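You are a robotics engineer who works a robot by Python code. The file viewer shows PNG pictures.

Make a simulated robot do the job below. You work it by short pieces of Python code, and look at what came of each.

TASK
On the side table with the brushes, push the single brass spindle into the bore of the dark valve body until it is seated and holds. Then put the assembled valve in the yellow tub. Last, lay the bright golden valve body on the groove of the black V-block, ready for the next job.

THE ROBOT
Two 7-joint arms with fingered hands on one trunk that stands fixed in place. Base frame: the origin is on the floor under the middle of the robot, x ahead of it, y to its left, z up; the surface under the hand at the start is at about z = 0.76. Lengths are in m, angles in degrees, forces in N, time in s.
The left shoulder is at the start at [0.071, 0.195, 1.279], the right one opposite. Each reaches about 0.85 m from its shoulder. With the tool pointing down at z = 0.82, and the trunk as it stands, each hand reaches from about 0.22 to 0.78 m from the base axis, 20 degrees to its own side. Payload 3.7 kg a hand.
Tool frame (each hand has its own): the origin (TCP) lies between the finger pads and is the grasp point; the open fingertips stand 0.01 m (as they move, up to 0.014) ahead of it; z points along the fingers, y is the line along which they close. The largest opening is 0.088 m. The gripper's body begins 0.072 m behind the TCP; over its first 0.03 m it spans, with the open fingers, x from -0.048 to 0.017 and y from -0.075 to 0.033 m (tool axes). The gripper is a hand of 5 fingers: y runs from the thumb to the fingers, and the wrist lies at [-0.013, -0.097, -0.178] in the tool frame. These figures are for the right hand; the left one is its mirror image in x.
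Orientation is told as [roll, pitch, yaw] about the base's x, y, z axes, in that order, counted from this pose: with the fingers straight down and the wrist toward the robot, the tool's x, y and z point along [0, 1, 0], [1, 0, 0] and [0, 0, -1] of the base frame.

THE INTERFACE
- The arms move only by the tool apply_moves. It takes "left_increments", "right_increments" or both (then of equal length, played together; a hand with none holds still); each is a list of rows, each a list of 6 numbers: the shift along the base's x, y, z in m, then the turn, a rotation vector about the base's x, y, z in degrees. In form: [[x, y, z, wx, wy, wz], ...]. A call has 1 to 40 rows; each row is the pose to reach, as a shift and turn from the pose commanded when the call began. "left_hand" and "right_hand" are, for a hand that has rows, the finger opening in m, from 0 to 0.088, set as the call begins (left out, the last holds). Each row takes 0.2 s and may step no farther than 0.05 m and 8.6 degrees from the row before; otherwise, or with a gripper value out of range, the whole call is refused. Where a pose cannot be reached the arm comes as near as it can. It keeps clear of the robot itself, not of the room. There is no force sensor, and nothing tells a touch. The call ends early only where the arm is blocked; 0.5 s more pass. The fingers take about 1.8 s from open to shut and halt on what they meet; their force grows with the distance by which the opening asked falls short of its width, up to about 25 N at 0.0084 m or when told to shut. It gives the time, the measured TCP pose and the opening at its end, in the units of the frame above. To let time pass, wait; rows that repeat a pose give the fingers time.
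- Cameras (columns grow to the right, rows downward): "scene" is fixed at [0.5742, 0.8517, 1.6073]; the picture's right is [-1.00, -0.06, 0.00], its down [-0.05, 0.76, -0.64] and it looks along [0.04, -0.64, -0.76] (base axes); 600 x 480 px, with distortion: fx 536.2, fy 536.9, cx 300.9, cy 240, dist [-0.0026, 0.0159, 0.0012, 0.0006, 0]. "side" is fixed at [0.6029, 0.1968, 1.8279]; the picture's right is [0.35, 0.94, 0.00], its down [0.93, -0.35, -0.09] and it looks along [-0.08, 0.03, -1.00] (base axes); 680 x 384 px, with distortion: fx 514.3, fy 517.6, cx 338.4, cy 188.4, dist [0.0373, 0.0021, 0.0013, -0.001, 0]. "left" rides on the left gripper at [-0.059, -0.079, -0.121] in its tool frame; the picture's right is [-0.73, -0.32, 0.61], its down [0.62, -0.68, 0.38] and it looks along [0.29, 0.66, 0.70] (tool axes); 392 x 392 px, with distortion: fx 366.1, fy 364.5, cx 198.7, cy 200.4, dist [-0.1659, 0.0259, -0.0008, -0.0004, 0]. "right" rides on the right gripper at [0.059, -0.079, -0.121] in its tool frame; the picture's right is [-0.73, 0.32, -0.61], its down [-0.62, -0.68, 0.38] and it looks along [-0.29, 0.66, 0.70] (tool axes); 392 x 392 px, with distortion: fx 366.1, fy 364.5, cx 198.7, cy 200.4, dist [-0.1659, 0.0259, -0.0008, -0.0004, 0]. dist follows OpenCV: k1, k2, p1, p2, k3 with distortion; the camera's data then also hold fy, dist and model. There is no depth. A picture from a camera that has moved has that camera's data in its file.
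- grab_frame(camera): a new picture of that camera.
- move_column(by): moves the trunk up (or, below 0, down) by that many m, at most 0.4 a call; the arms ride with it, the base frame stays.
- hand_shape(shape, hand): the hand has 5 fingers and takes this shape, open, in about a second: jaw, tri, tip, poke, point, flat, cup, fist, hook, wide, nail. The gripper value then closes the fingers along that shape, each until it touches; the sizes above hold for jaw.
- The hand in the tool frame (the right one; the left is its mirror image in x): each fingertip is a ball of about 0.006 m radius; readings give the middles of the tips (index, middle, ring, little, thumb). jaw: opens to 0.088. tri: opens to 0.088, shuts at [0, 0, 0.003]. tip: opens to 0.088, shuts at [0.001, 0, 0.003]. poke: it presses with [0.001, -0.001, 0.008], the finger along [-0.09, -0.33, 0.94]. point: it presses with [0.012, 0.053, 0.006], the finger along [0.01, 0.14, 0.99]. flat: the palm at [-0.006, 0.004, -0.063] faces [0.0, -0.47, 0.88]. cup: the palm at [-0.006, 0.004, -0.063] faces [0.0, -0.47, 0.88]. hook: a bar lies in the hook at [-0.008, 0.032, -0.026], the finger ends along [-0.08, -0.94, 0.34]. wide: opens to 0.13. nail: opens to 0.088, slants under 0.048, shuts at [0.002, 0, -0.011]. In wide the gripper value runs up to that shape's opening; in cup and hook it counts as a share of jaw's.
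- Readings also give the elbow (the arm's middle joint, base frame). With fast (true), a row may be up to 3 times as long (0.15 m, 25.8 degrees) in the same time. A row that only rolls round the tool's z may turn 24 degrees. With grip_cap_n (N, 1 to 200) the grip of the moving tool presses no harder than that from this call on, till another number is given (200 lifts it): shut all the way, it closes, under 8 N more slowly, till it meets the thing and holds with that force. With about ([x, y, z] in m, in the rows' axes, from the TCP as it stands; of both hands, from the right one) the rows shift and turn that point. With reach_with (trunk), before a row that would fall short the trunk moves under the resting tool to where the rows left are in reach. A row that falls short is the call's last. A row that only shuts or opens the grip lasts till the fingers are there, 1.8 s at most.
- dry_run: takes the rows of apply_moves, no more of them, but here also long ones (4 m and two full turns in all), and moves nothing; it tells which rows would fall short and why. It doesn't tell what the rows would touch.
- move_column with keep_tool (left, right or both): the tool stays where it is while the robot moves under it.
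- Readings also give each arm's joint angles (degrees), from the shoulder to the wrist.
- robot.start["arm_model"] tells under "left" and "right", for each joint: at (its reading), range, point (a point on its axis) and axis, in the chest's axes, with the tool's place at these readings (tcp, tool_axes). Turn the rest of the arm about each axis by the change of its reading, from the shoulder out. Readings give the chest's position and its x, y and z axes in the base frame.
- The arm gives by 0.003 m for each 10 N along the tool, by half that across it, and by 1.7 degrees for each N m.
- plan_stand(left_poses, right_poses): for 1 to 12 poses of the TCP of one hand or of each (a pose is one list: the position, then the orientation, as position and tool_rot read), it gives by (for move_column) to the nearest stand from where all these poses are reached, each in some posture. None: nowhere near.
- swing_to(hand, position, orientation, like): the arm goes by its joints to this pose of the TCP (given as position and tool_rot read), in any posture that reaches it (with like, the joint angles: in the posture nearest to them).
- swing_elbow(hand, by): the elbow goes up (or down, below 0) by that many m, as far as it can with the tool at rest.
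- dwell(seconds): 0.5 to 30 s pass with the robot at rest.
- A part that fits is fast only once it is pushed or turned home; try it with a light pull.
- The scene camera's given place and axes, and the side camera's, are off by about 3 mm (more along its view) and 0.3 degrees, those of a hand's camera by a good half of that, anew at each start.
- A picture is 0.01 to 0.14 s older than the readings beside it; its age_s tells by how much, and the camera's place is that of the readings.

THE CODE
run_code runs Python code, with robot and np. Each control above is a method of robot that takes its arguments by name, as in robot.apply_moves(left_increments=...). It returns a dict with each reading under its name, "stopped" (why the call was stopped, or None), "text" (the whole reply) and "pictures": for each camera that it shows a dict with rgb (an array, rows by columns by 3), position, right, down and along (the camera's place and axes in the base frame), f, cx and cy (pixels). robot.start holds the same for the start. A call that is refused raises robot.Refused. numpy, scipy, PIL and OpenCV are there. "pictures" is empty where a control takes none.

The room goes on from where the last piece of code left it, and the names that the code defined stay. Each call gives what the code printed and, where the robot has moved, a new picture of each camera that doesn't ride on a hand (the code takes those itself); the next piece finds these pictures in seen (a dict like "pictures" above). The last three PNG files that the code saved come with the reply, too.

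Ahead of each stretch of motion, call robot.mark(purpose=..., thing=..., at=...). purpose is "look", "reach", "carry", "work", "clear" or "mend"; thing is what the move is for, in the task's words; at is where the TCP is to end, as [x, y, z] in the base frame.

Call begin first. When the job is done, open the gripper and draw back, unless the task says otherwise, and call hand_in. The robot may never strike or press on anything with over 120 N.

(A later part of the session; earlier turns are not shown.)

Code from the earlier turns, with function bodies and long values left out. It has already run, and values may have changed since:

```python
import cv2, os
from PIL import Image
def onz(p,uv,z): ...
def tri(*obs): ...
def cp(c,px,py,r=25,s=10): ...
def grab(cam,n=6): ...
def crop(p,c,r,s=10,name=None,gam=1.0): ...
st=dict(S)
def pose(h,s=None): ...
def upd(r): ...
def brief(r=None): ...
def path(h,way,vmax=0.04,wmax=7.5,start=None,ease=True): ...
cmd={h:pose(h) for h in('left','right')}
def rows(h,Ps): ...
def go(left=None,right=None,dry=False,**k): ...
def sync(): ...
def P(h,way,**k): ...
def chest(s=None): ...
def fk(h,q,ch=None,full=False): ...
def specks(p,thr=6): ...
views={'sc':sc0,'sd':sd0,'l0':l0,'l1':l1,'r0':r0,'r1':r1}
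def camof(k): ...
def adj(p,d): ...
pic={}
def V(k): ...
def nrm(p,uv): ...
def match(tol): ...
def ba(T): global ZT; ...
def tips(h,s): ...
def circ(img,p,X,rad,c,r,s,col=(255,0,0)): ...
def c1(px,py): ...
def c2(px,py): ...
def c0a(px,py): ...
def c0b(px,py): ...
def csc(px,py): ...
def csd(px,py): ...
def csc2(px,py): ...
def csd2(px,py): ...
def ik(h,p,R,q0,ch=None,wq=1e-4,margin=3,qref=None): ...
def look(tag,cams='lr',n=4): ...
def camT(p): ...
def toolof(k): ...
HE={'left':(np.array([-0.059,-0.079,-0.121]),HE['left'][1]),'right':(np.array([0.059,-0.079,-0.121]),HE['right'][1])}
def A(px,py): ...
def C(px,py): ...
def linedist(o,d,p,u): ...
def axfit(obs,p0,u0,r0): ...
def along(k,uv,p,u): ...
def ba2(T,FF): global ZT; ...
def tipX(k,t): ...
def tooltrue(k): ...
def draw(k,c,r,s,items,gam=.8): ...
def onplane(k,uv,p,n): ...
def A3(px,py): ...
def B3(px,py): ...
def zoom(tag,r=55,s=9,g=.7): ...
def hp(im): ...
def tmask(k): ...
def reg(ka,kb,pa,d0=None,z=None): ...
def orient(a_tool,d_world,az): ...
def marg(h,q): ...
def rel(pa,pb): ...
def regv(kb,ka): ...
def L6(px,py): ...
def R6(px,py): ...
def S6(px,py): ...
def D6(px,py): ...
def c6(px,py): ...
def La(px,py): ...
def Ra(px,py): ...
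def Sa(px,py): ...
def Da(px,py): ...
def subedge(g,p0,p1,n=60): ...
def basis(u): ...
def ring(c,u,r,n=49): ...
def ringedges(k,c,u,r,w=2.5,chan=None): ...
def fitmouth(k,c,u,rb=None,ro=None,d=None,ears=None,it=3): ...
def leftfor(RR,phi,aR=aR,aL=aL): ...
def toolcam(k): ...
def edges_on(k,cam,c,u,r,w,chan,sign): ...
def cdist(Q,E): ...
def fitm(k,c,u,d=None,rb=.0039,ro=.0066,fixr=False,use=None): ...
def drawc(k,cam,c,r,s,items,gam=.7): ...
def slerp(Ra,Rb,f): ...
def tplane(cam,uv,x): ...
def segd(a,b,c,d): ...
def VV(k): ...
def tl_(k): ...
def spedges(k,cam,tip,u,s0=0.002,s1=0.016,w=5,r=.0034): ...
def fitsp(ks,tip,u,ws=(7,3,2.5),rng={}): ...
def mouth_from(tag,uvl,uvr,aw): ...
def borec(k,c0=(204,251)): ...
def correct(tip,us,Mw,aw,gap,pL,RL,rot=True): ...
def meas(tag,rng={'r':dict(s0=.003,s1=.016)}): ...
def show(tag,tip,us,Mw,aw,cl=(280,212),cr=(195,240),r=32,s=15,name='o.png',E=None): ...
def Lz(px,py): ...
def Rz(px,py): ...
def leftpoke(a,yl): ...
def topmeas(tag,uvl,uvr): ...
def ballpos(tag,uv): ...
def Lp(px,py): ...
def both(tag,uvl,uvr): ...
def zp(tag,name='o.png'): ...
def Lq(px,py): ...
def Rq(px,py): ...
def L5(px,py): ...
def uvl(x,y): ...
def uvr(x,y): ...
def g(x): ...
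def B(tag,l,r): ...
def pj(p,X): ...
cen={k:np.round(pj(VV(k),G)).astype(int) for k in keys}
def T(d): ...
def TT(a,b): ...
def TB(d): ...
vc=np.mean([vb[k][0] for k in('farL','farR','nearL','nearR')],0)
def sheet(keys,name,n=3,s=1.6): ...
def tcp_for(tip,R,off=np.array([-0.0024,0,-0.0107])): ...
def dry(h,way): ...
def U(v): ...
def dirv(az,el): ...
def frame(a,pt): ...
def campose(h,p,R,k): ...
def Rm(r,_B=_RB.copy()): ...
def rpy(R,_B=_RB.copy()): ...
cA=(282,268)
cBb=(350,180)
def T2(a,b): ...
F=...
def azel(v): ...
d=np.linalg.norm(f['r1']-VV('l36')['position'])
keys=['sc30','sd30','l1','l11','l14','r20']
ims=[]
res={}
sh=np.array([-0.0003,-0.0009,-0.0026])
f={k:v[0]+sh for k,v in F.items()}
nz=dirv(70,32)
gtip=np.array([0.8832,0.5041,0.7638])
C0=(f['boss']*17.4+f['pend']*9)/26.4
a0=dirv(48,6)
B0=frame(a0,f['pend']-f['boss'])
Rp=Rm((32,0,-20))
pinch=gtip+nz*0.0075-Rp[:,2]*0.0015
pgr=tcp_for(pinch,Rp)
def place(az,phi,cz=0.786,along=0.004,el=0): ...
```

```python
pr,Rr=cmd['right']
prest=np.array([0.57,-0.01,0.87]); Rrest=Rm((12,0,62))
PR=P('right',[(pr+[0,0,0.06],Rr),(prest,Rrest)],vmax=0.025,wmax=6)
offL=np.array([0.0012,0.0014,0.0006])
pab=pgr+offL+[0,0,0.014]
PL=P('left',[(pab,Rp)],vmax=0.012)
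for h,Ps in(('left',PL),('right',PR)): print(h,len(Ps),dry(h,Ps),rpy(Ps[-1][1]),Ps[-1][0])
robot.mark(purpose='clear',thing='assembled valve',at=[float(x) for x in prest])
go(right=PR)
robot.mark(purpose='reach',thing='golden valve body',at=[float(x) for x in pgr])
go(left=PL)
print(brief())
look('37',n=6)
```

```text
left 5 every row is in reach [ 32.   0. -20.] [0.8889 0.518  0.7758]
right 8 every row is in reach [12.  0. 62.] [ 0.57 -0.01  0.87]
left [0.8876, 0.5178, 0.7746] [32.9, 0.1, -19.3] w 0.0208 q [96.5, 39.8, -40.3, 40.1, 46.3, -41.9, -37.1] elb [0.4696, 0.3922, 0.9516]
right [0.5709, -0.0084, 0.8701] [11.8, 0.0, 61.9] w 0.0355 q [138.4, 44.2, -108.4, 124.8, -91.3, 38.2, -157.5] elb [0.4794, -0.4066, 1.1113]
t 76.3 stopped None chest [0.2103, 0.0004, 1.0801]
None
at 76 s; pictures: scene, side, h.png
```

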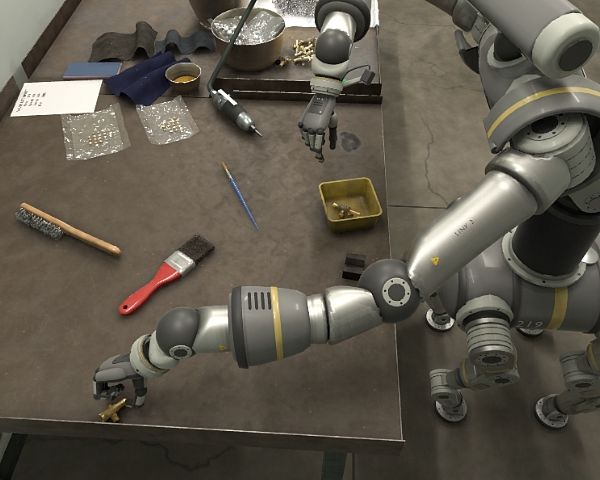

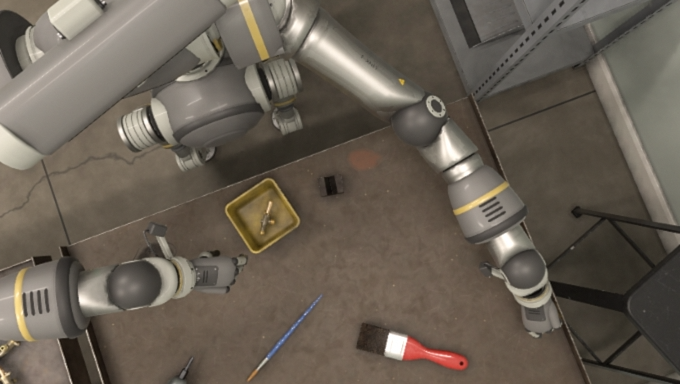

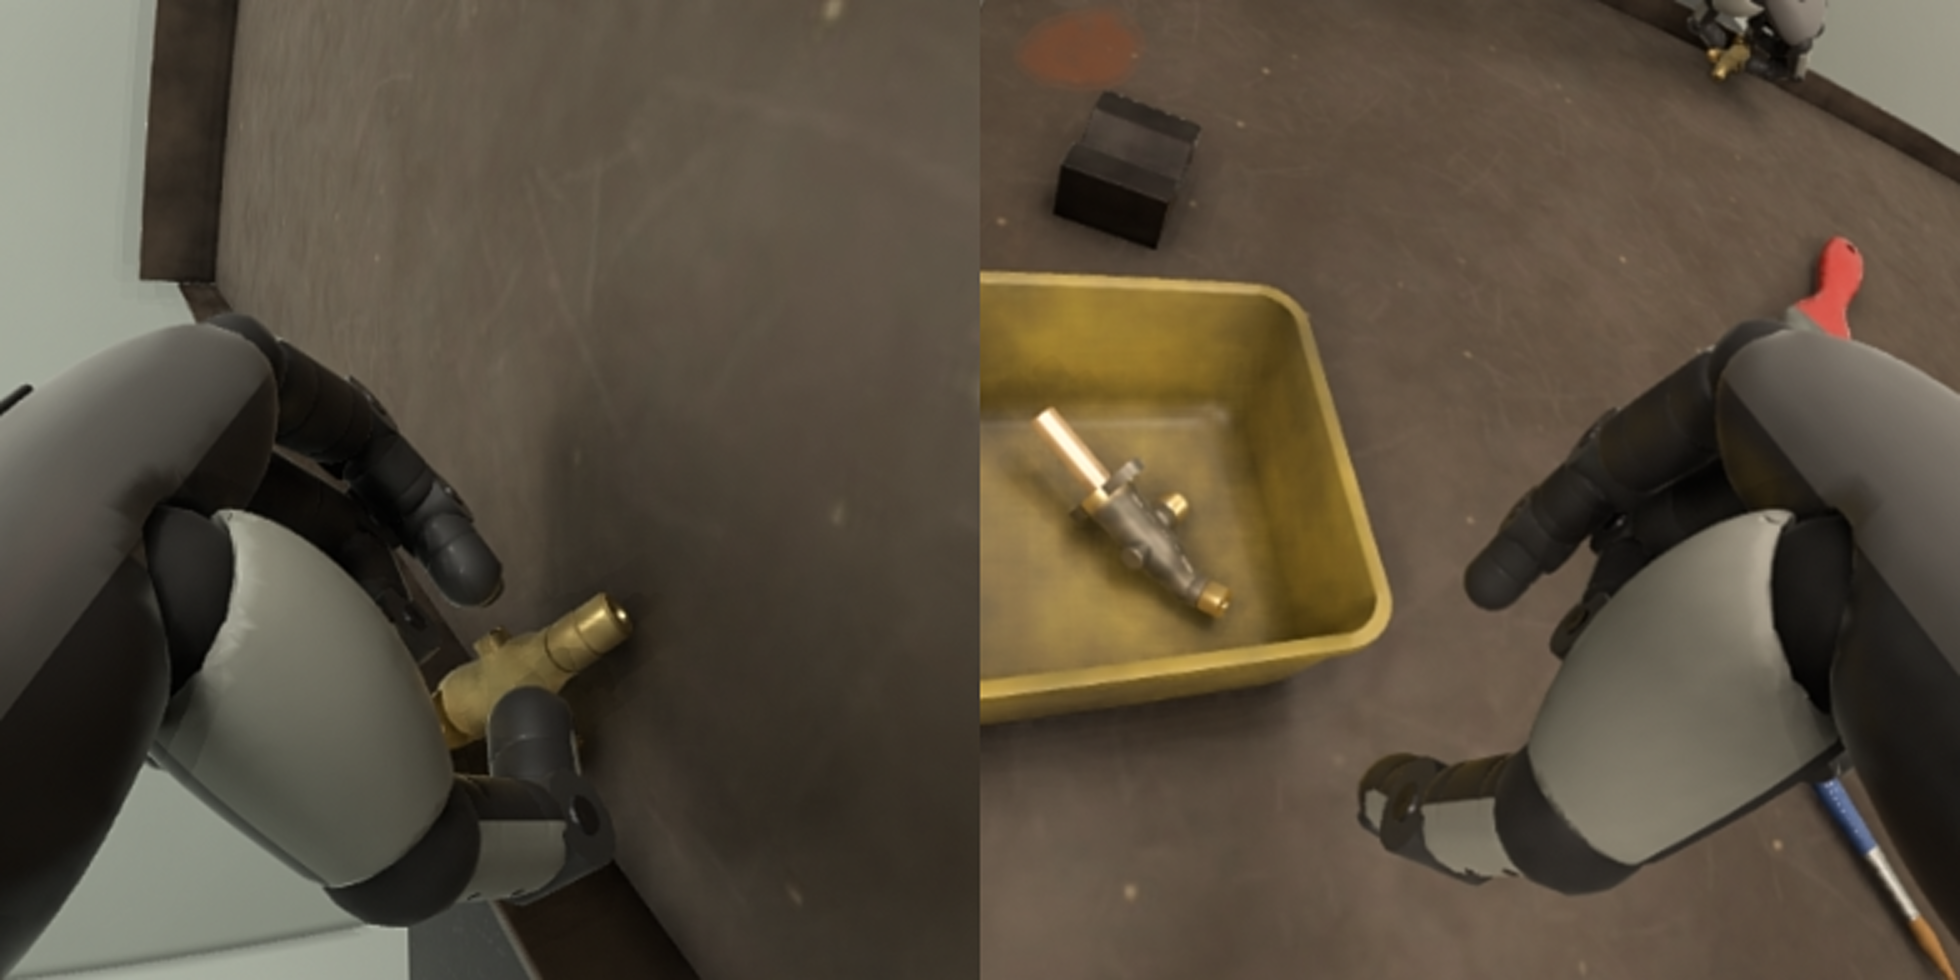

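```python
regv('l37','l36')
pt37,Rt37=tooltrue('l37'); print('true tool',pt37,rpy(Rt37),'read',pose('left')[0],'cmd',cmd['left'][0])
cC=(222,255)
im=crop(views['l37'],cC,45,11,gam=0.8).copy()
def mk(im,v,X,c,r,s,col=(255,0,0)):
    uv=(pj(v,X)-(np.array(c)-r)+.5)*s-.5; cv2.circle(im,tuple(int(x) for x in uv),5,col,2); return uv
for X in (gtip,f['r1'],f['r2'],f['boss']): print(mk(im,V('l37'),X,cC,45,11))
ft=np.array(st['left_fingertips'])
for i in (0,4): print(mk(im,V('l37'),pt37+Rt37@ft[i],cC,45,11,(0,255,0)))
mk(im,V('l37'),pinch,cC,45,11,(0,0,255))
Image.fromarray(im).save('c.png')
mid=pt37+Rt37@np.array([-0.0024,0,-0.0107]); print('mid true',mid,'to pinch',pinch-mid)
```

```text
l37 n 19958 corr 0.82 [-1.  -0.2 -1.9] [0.18 0.09 0.02] tool [0.8869 0.5163 0.7763]
true tool [0.8869 0.5163 0.7763] [ 32.7484   0.0179 -19.6262] read [0.8876 0.5178 0.7746] cmd [0.8889 0.518  0.7758]
[757.8735 389.2748]
[630.9815 471.134 ]
[516.531  551.8168]
[199.5031 488.1685]
[103.6101 207.9085]
[361.2989 915.1831]
mid true [0.8843 0.509  0.784 ] to pinch [ 0.0009  0.0004 -0.0149]
at 76 s; pictures: c.png
```

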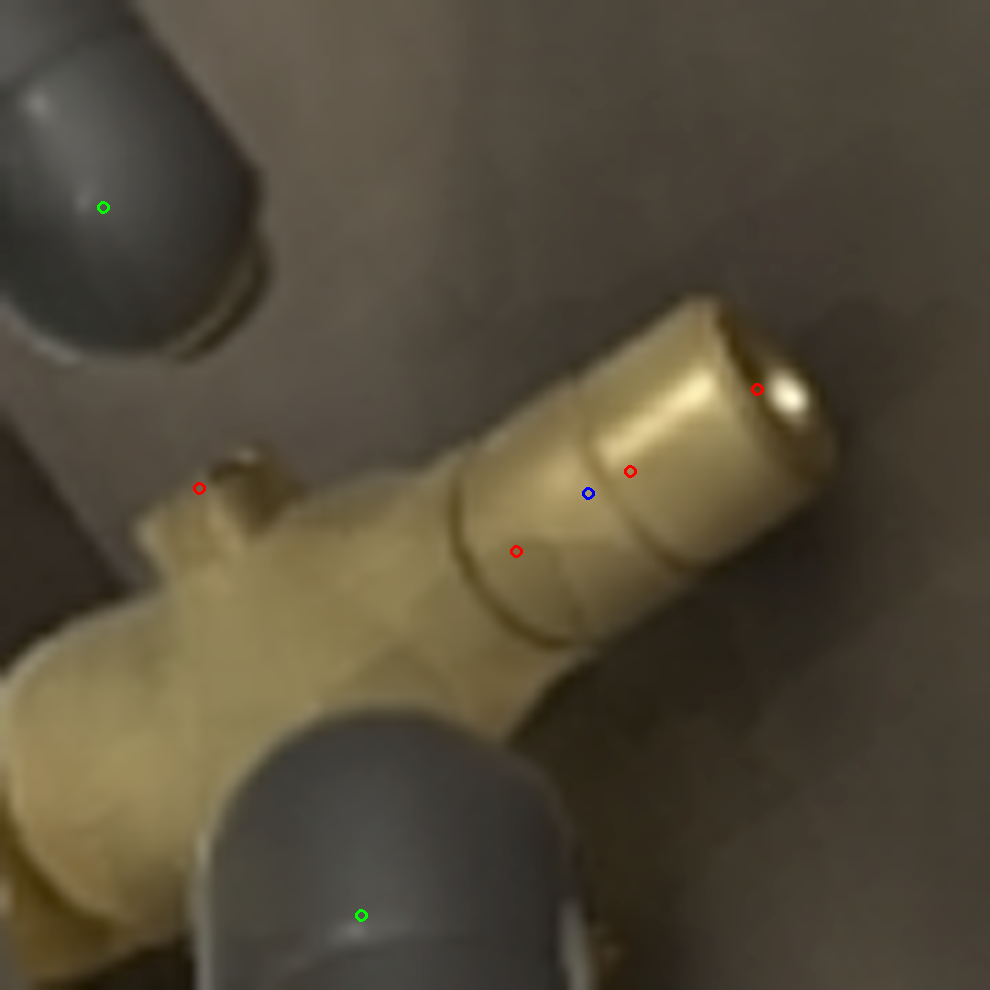

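```python
pc,Rc=cmd['left']
go(left=P('left',[(pc+(pinch-mid),Rc)],vmax=0.006))
print(brief())
look('38','l',n=6)
regv('l38','l37')
pt38,Rt38=tooltrue('l38'); mid=pt38+Rt38@np.array([-0.0024,0,-0.0107]); print('mid true',mid,'to pinch (tool)',Rt38.T@(pinch-mid), 'nozzle axis pt rel mid (tool)',Rt38.T@(gtip+nz*0.0075-mid))
cC=(200,257)
im=crop(views['l38'],cC,45,11,gam=0.8).copy()
for X in (gtip,f['r1'],f['r2'],f['boss']): mk(im,V('l38'),X,cC,45,11)
ft=np.array(st['left_fingertips'])
for i in (0,4): mk(im,V('l38'),pt38+Rt38@ft[i],cC,45,11,(0,255,0))
mk(im,V('l38'),mid,cC,45,11,(0,255,255)); mk(im,V('l38'),pinch,cC,45,11,(0,0,255))
Image.fromarray(im).save('c.png')
```

```text
left [0.8877, 0.5188, 0.7612] [32.8, -0.1, -19.5] w 0.0208 q [96.4, 38.4, -40.1, 36.8, 46.9, -39.6, -39.1] elb [0.474, 0.3866, 0.9479]
right [0.5709, -0.0085, 0.8701] [11.8, 0.0, 61.9] w 0.0355 q [138.4, 44.2, -108.4, 124.8, -91.3, 38.2, -157.5] elb [0.4794, -0.4066, 1.1113]
t 77.4 stopped None chest [0.2103, 0.0004, 1.0801]
None
l38 n 29607 corr 0.74 [ 0.3 -1.3 -1.3] [0.22 0.17 0.08] tool [0.8877 0.517  0.762 ]
mid true [0.8851 0.5096 0.7697] to pinch (tool) [-0.0006  0.0001  0.0004] nozzle axis pt rel mid (tool) [-0.0006  0.0001  0.0019]
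at 77 s; pictures: scene, side, h.png, c.png
```

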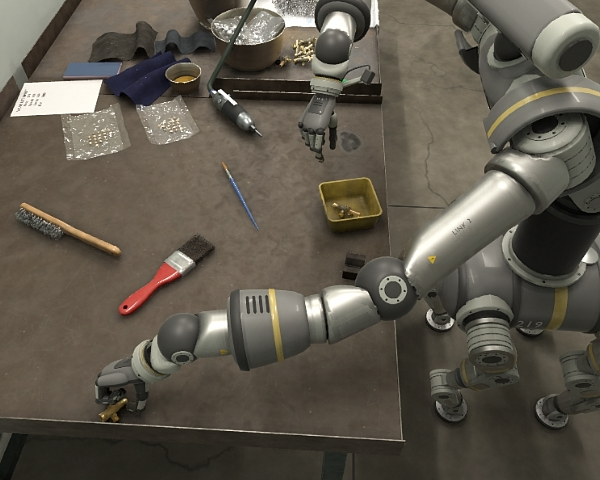

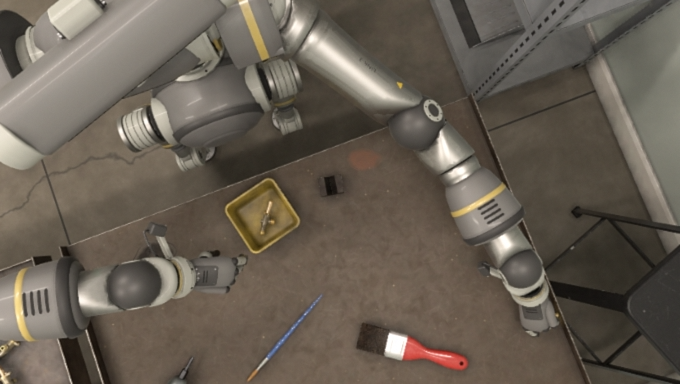

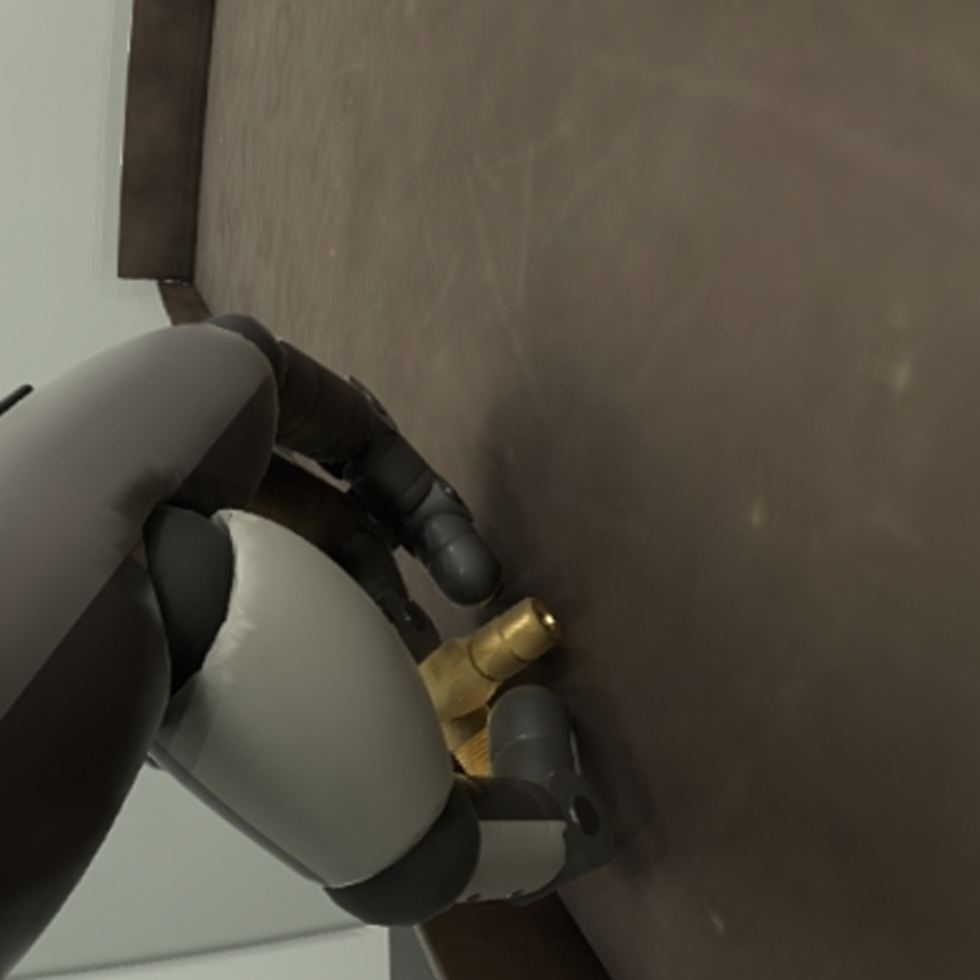

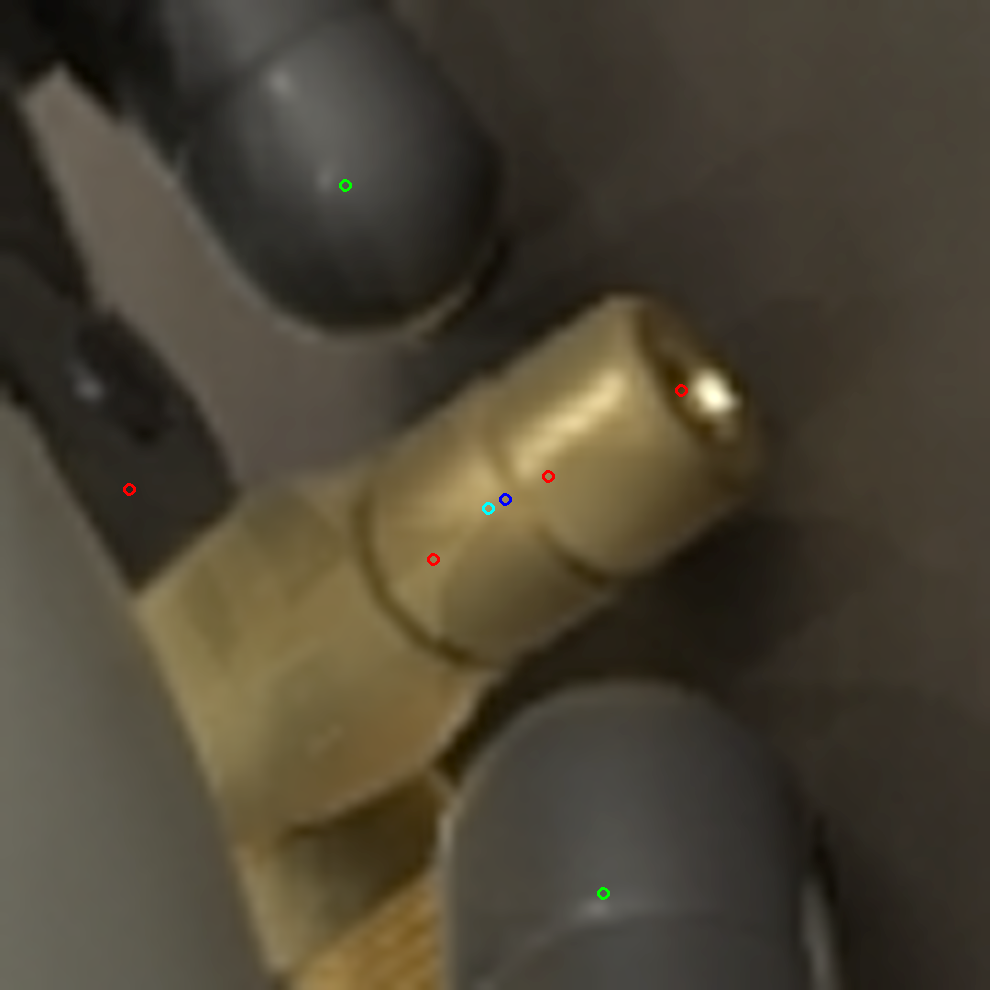

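```python
pc,Rc=cmd['left']
go(left=[(pc,Rc)],left_hand=0.0,grip_cap_n=8)
print(brief()); print(st['left_fingertips'])
look('39','l',n=4)
Image.fromarray(np.hstack([crop(views[k],(195,257),45,9,gam=0.8) for k in('l38','l39')])).save('c.png')
```

```text
left [0.8878, 0.5187, 0.7612] [32.8, -0.1, -19.5] w 0.0041 q [96.4, 38.4, -40.1, 36.9, 46.9, -39.6, -39.0] elb [0.4714, 0.3863, 0.9494]
right [0.5709, -0.0085, 0.8701] [11.8, 0.0, 61.9] w 0.0355 q [138.4, 44.2, -108.4, 124.8, -91.3, 38.2, -157.5] elb [0.4794, -0.4066, 1.1113]
t 79.1 stopped None chest [0.2103, 0.0004, 1.0801]
None
[[-0.0027, 0.0062, -0.0107], [0.007, -0.0028, -0.0454], [0.0208, -0.0062, -0.0519], [0.0297, -0.0075, -0.0551], [-0.0024, -0.0103, -0.0117]]
at 79 s; pictures: scene, side, h.png, c.png
```

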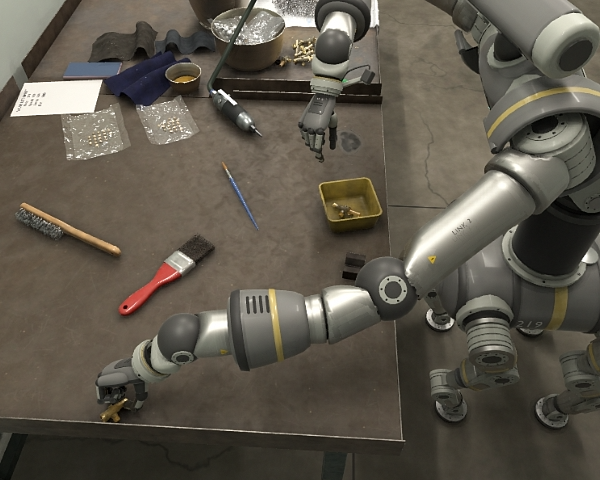

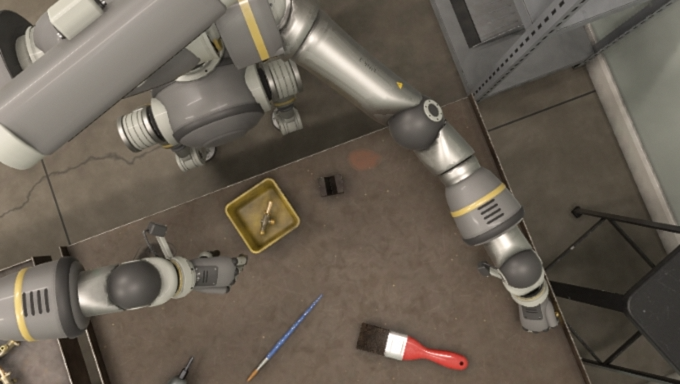

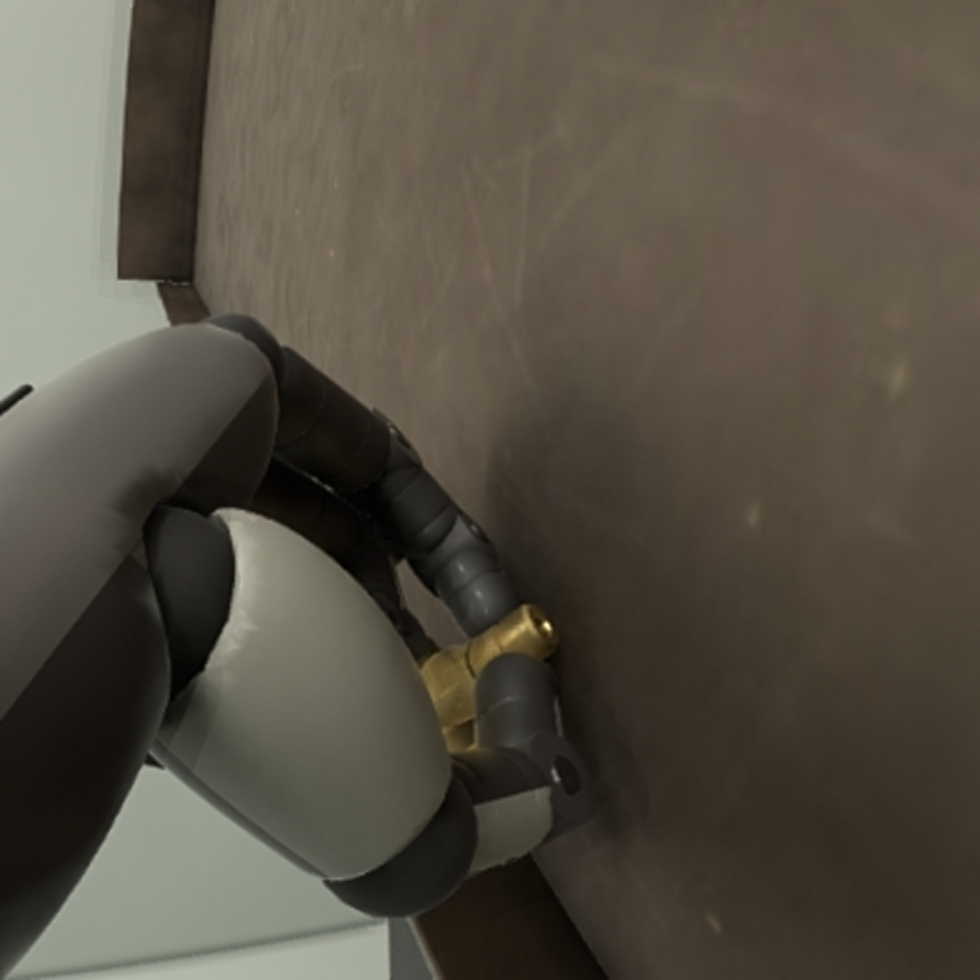

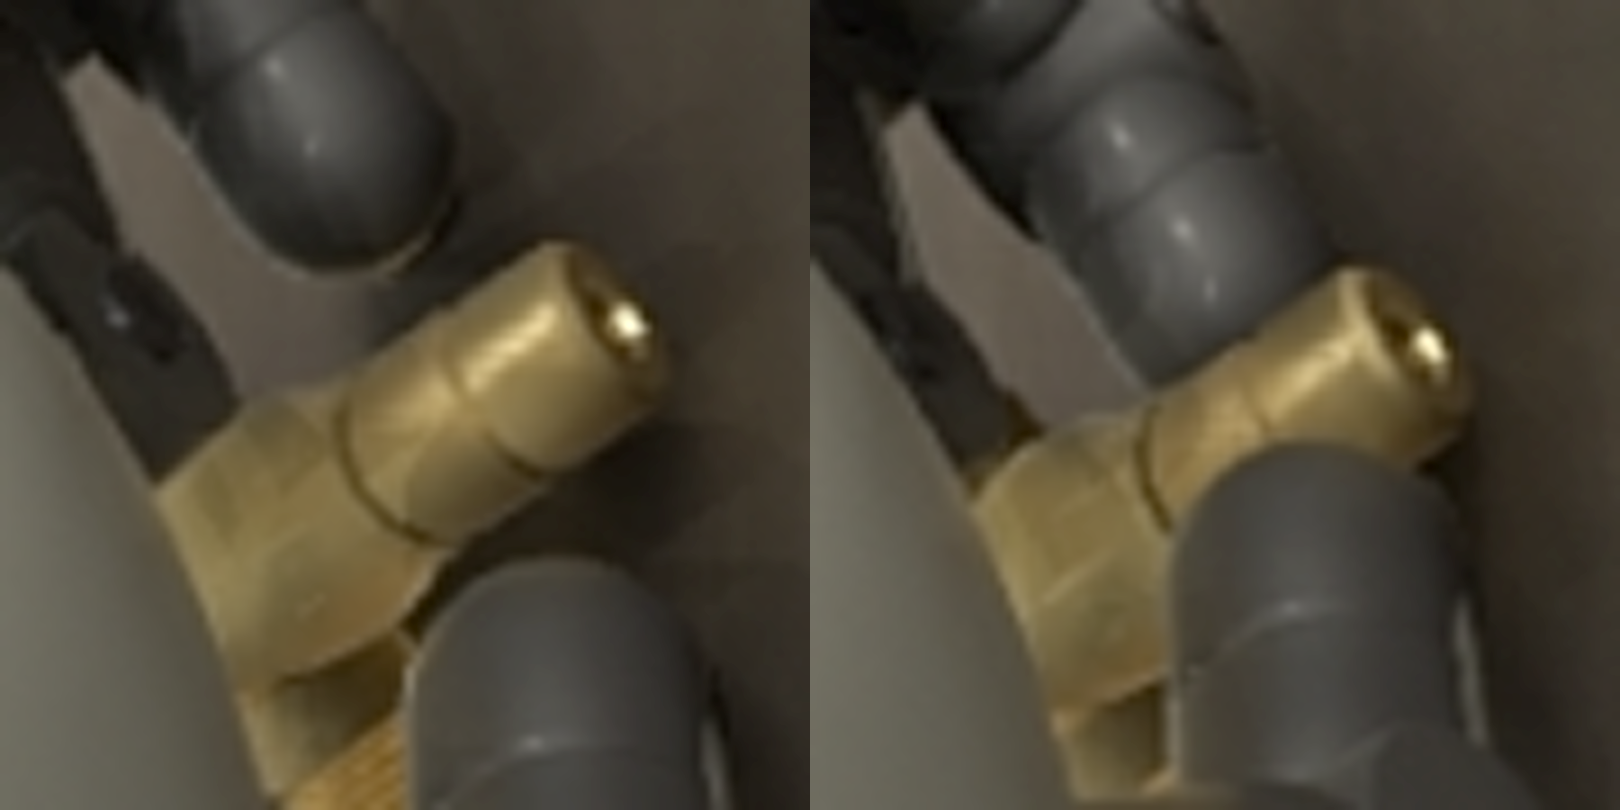

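```python
pc,Rc=cmd['left']
robot.mark(purpose='carry',thing='golden valve body',at=[0.516,0.207,0.782])
go(left=[(pc+np.array(d),Rc) for d in ([0,-0.0005,0.003],[-0.001,-0.002,0.008],[-0.002,-0.004,0.014])])
print(brief()); print(st['left_fingertips'])
look('40',n=4); views['sc40']=grab('scene',8)
Image.fromarray(np.vstack([np.hstack([crop(views[k],(195,257),45,9,gam=0.8) for k in('l39','l40')]),np.hstack([crop(views['sc30'],(116,402),27,15,gam=0.8),crop(views['sc40'],(116,402),27,15,gam=0.8)])])).save('c.png')
```

```text
left [0.886, 0.5146, 0.7759] [32.9, -0.1, -19.5] w 0.0041 q [95.7, 40.1, -40.1, 41.7, 45.5, -42.3, -36.0] elb [0.4665, 0.3926, 0.9512]
right [0.5709, -0.0085, 0.8702] [11.8, 0.0, 61.9] w 0.0355 q [138.4, 44.2, -108.4, 124.8, -91.3, 38.2, -157.6] elb [0.4794, -0.4066, 1.1113]
t 80.1 stopped None chest [0.2102, 0.0004, 1.0802]
None
[[-0.0027, 0.0062, -0.0107], [0.0077, -0.0012, -0.0495], [0.0211, -0.0049, -0.0538], [0.0296, -0.006, -0.0596], [-0.0024, -0.0103, -0.0117]]
at 80 s; pictures: scene, side, h.png, c.png
```

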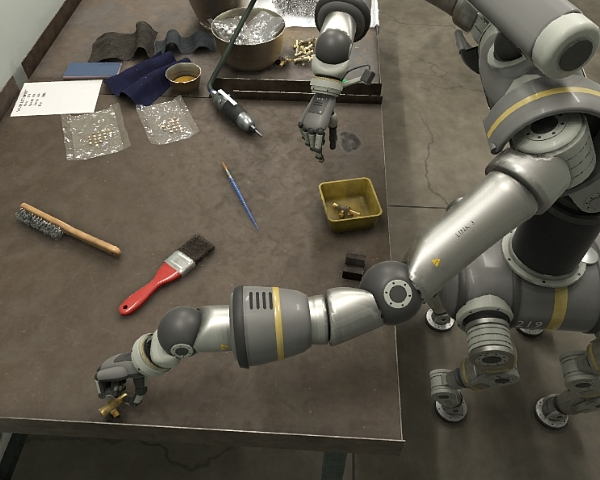

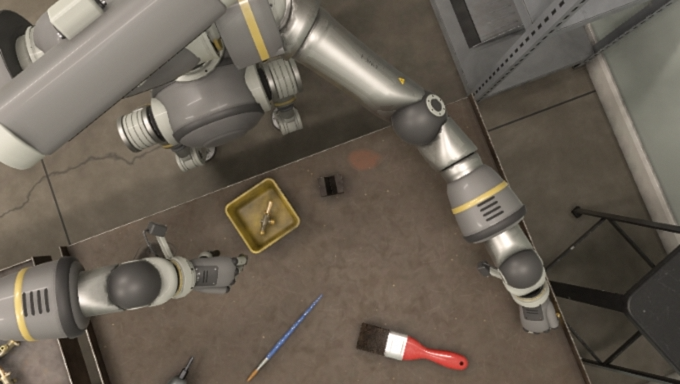

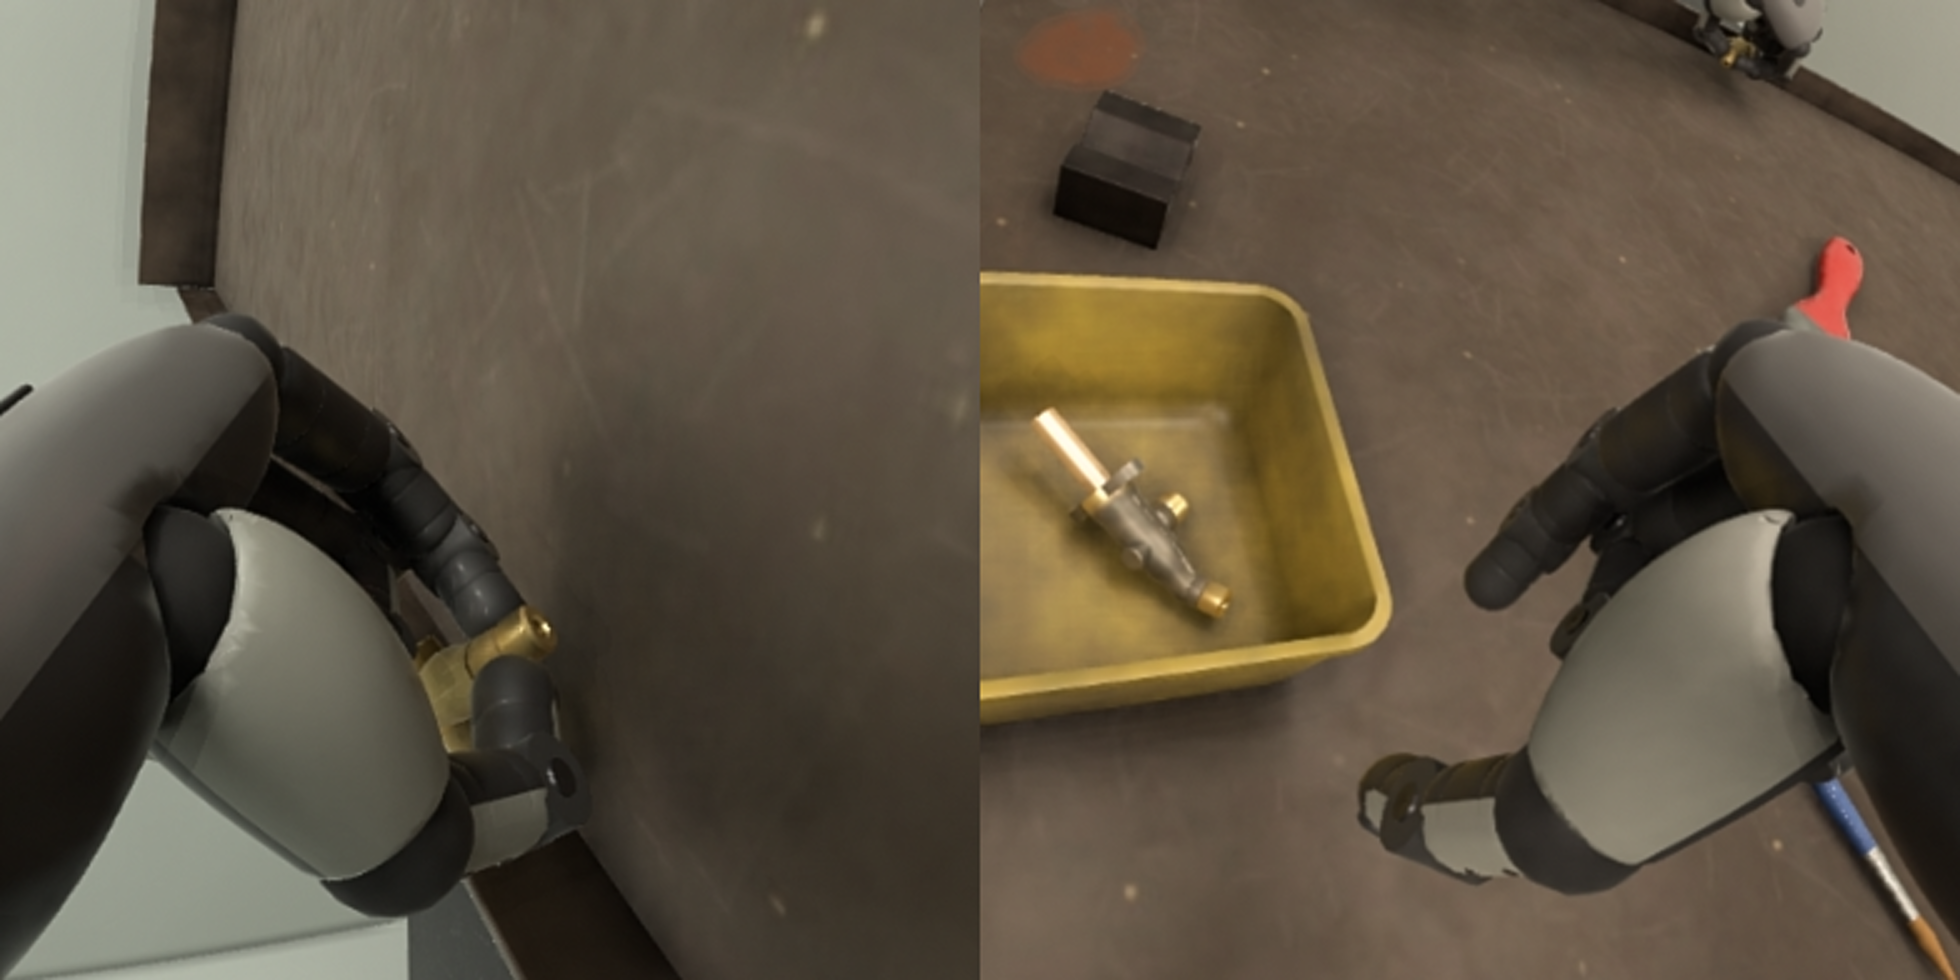

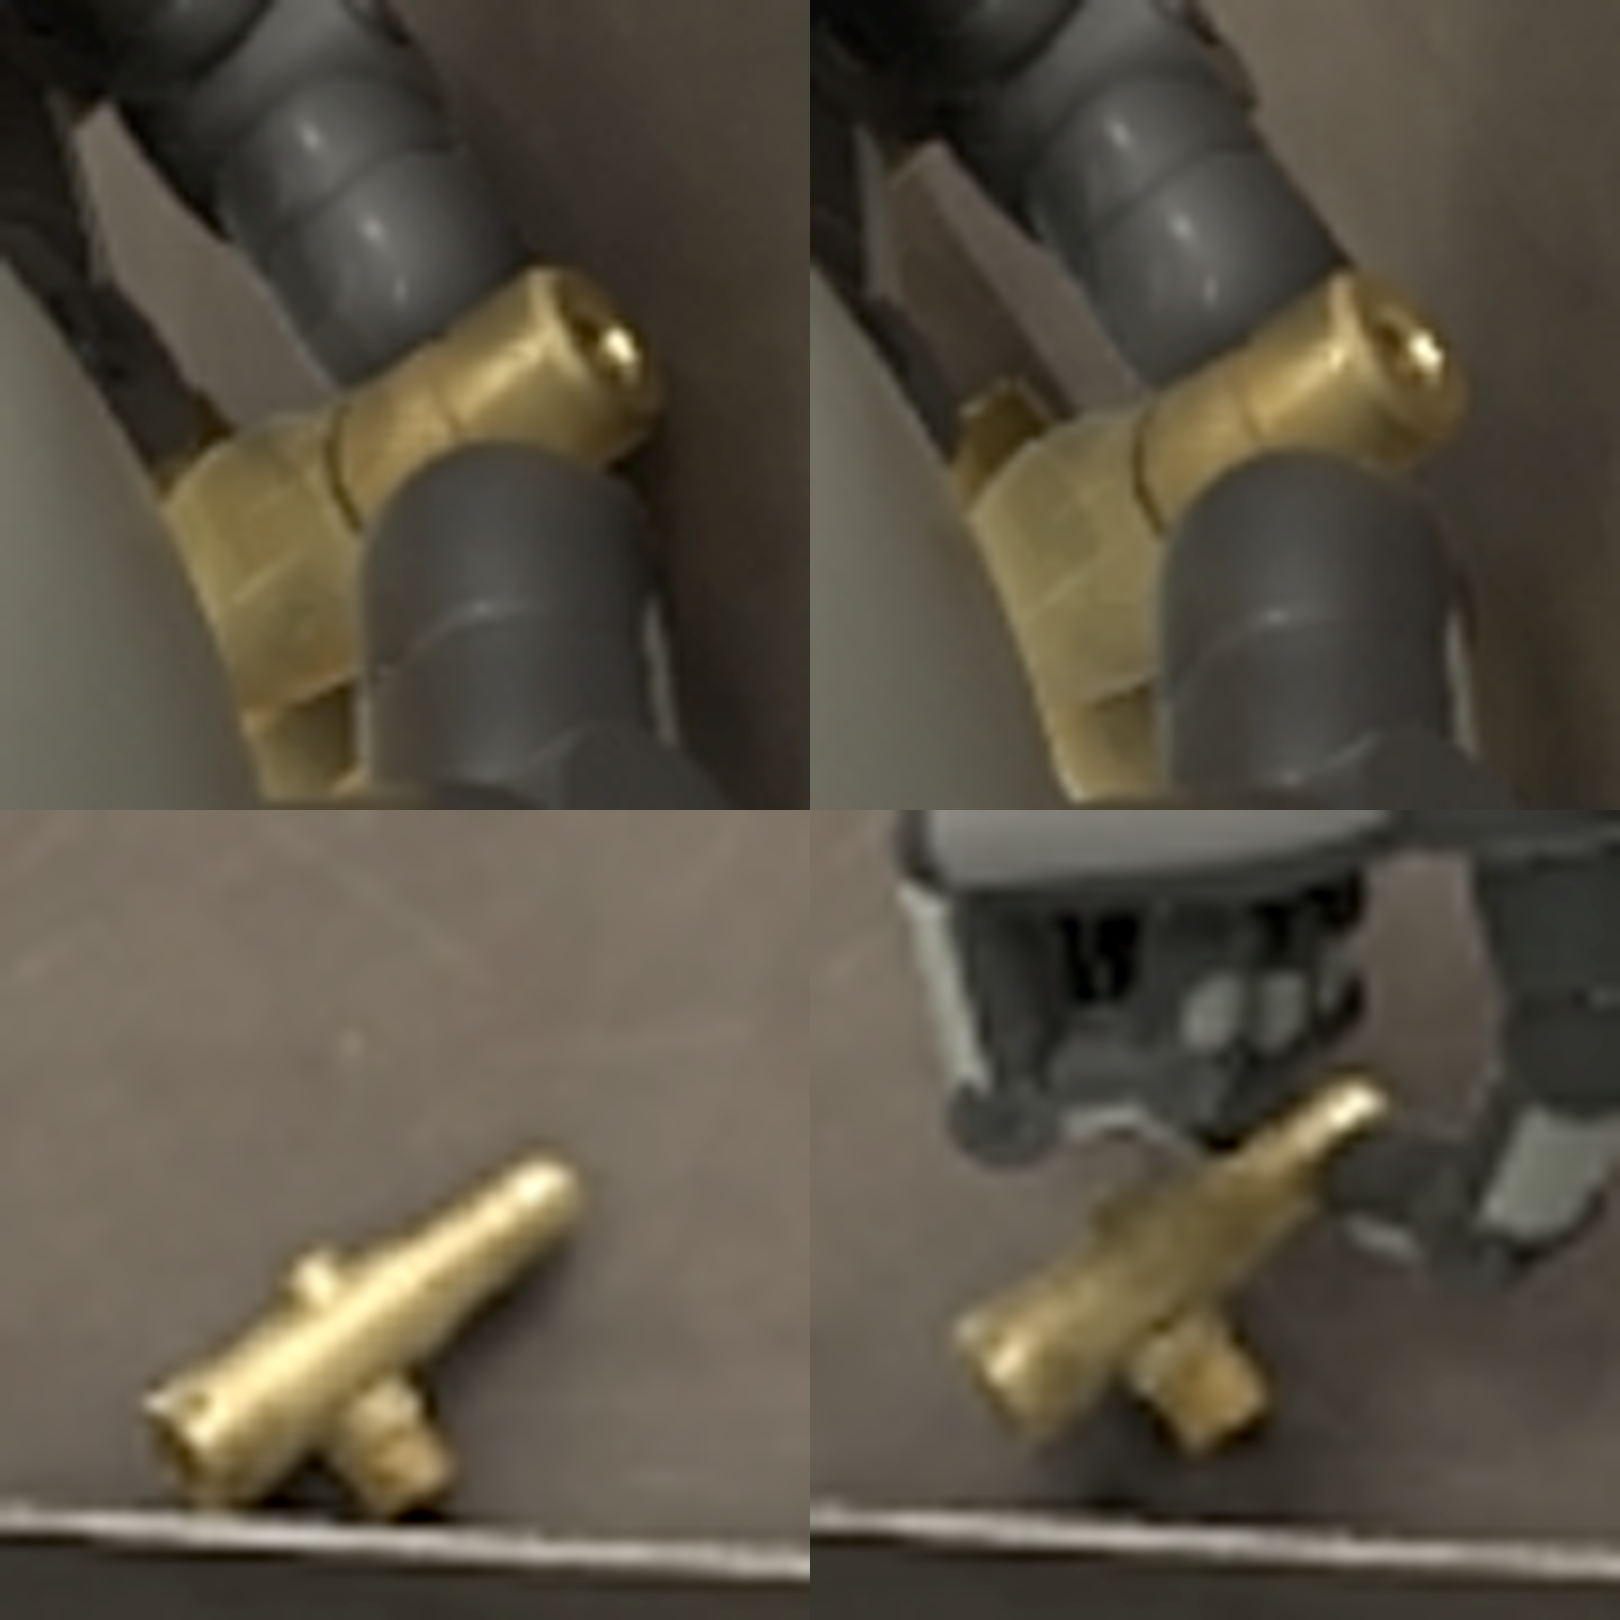

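```python
look('41','r',n=8)
cD=(58,67)
im=crop(views['r41'],cD,40,12,gam=0.6).copy()
ga=dirv(-10.9,0); gl=dirv(79.1,0); vc0=np.array([vc[0],vc[1],0.783])
def blockpts(c,ga,L=0.0368,W=0.047,gw=0.021,H=0.023):
    gl=np.cross([0,0,1],ga); out=[]
    for s in(-1,1):
        for y,z in((-W/2,-H),(-W/2,0),(-gw/2,0),(0,-gw/2),(gw/2,0),(W/2,0),(W/2,-H)): out.append(c+ga*s*L/2+gl*y+[0,0,z])
    return np.array(out)
for X in blockpts(vc0,ga): mk(im,VV('r41'),X,cD,40,12)
Image.fromarray(im).save('c.png')
# body in tool frame
Bt=Rt38.T@B0; Ct=Rt38.T@(C0-pt38); print(Bt,Ct)
pt40,Rt40=toolof('l40'); cC=(195,257)
im=crop(views['l40'],cC,45,11,gam=0.8).copy(); v=views['l40']
bf={k:B0.T@(X-C0) for k,X in f.items()}
v=VV('l40'); c_,B_=camT(v); Rt40=B_@HE['left'][1].T; pt40=c_-Rt40@HE['left'][0]
for k in('tip','r1','r2','boss','pthr'): print(k,mk(im,v,pt40+Rt40@(Ct+Bt@bf[k]),cC,45,11))
Image.fromarray(im).save('d.png')
```

```text
[[ 0.8293  0.0759  0.5537]
 [ 0.3785 -0.8051 -0.4566]
 [ 0.4111  0.5883 -0.6964]] [ 0.0144  0.0063 -0.003 ]
tip [748.0788 416.779 ]
r1 [608.9146 500.6521]
r2 [492.8143 584.0732]
boss [188.0803 510.4781]
pthr [456.1307 933.9219]
at 80 s; pictures: h.png, c.png, d.png
```

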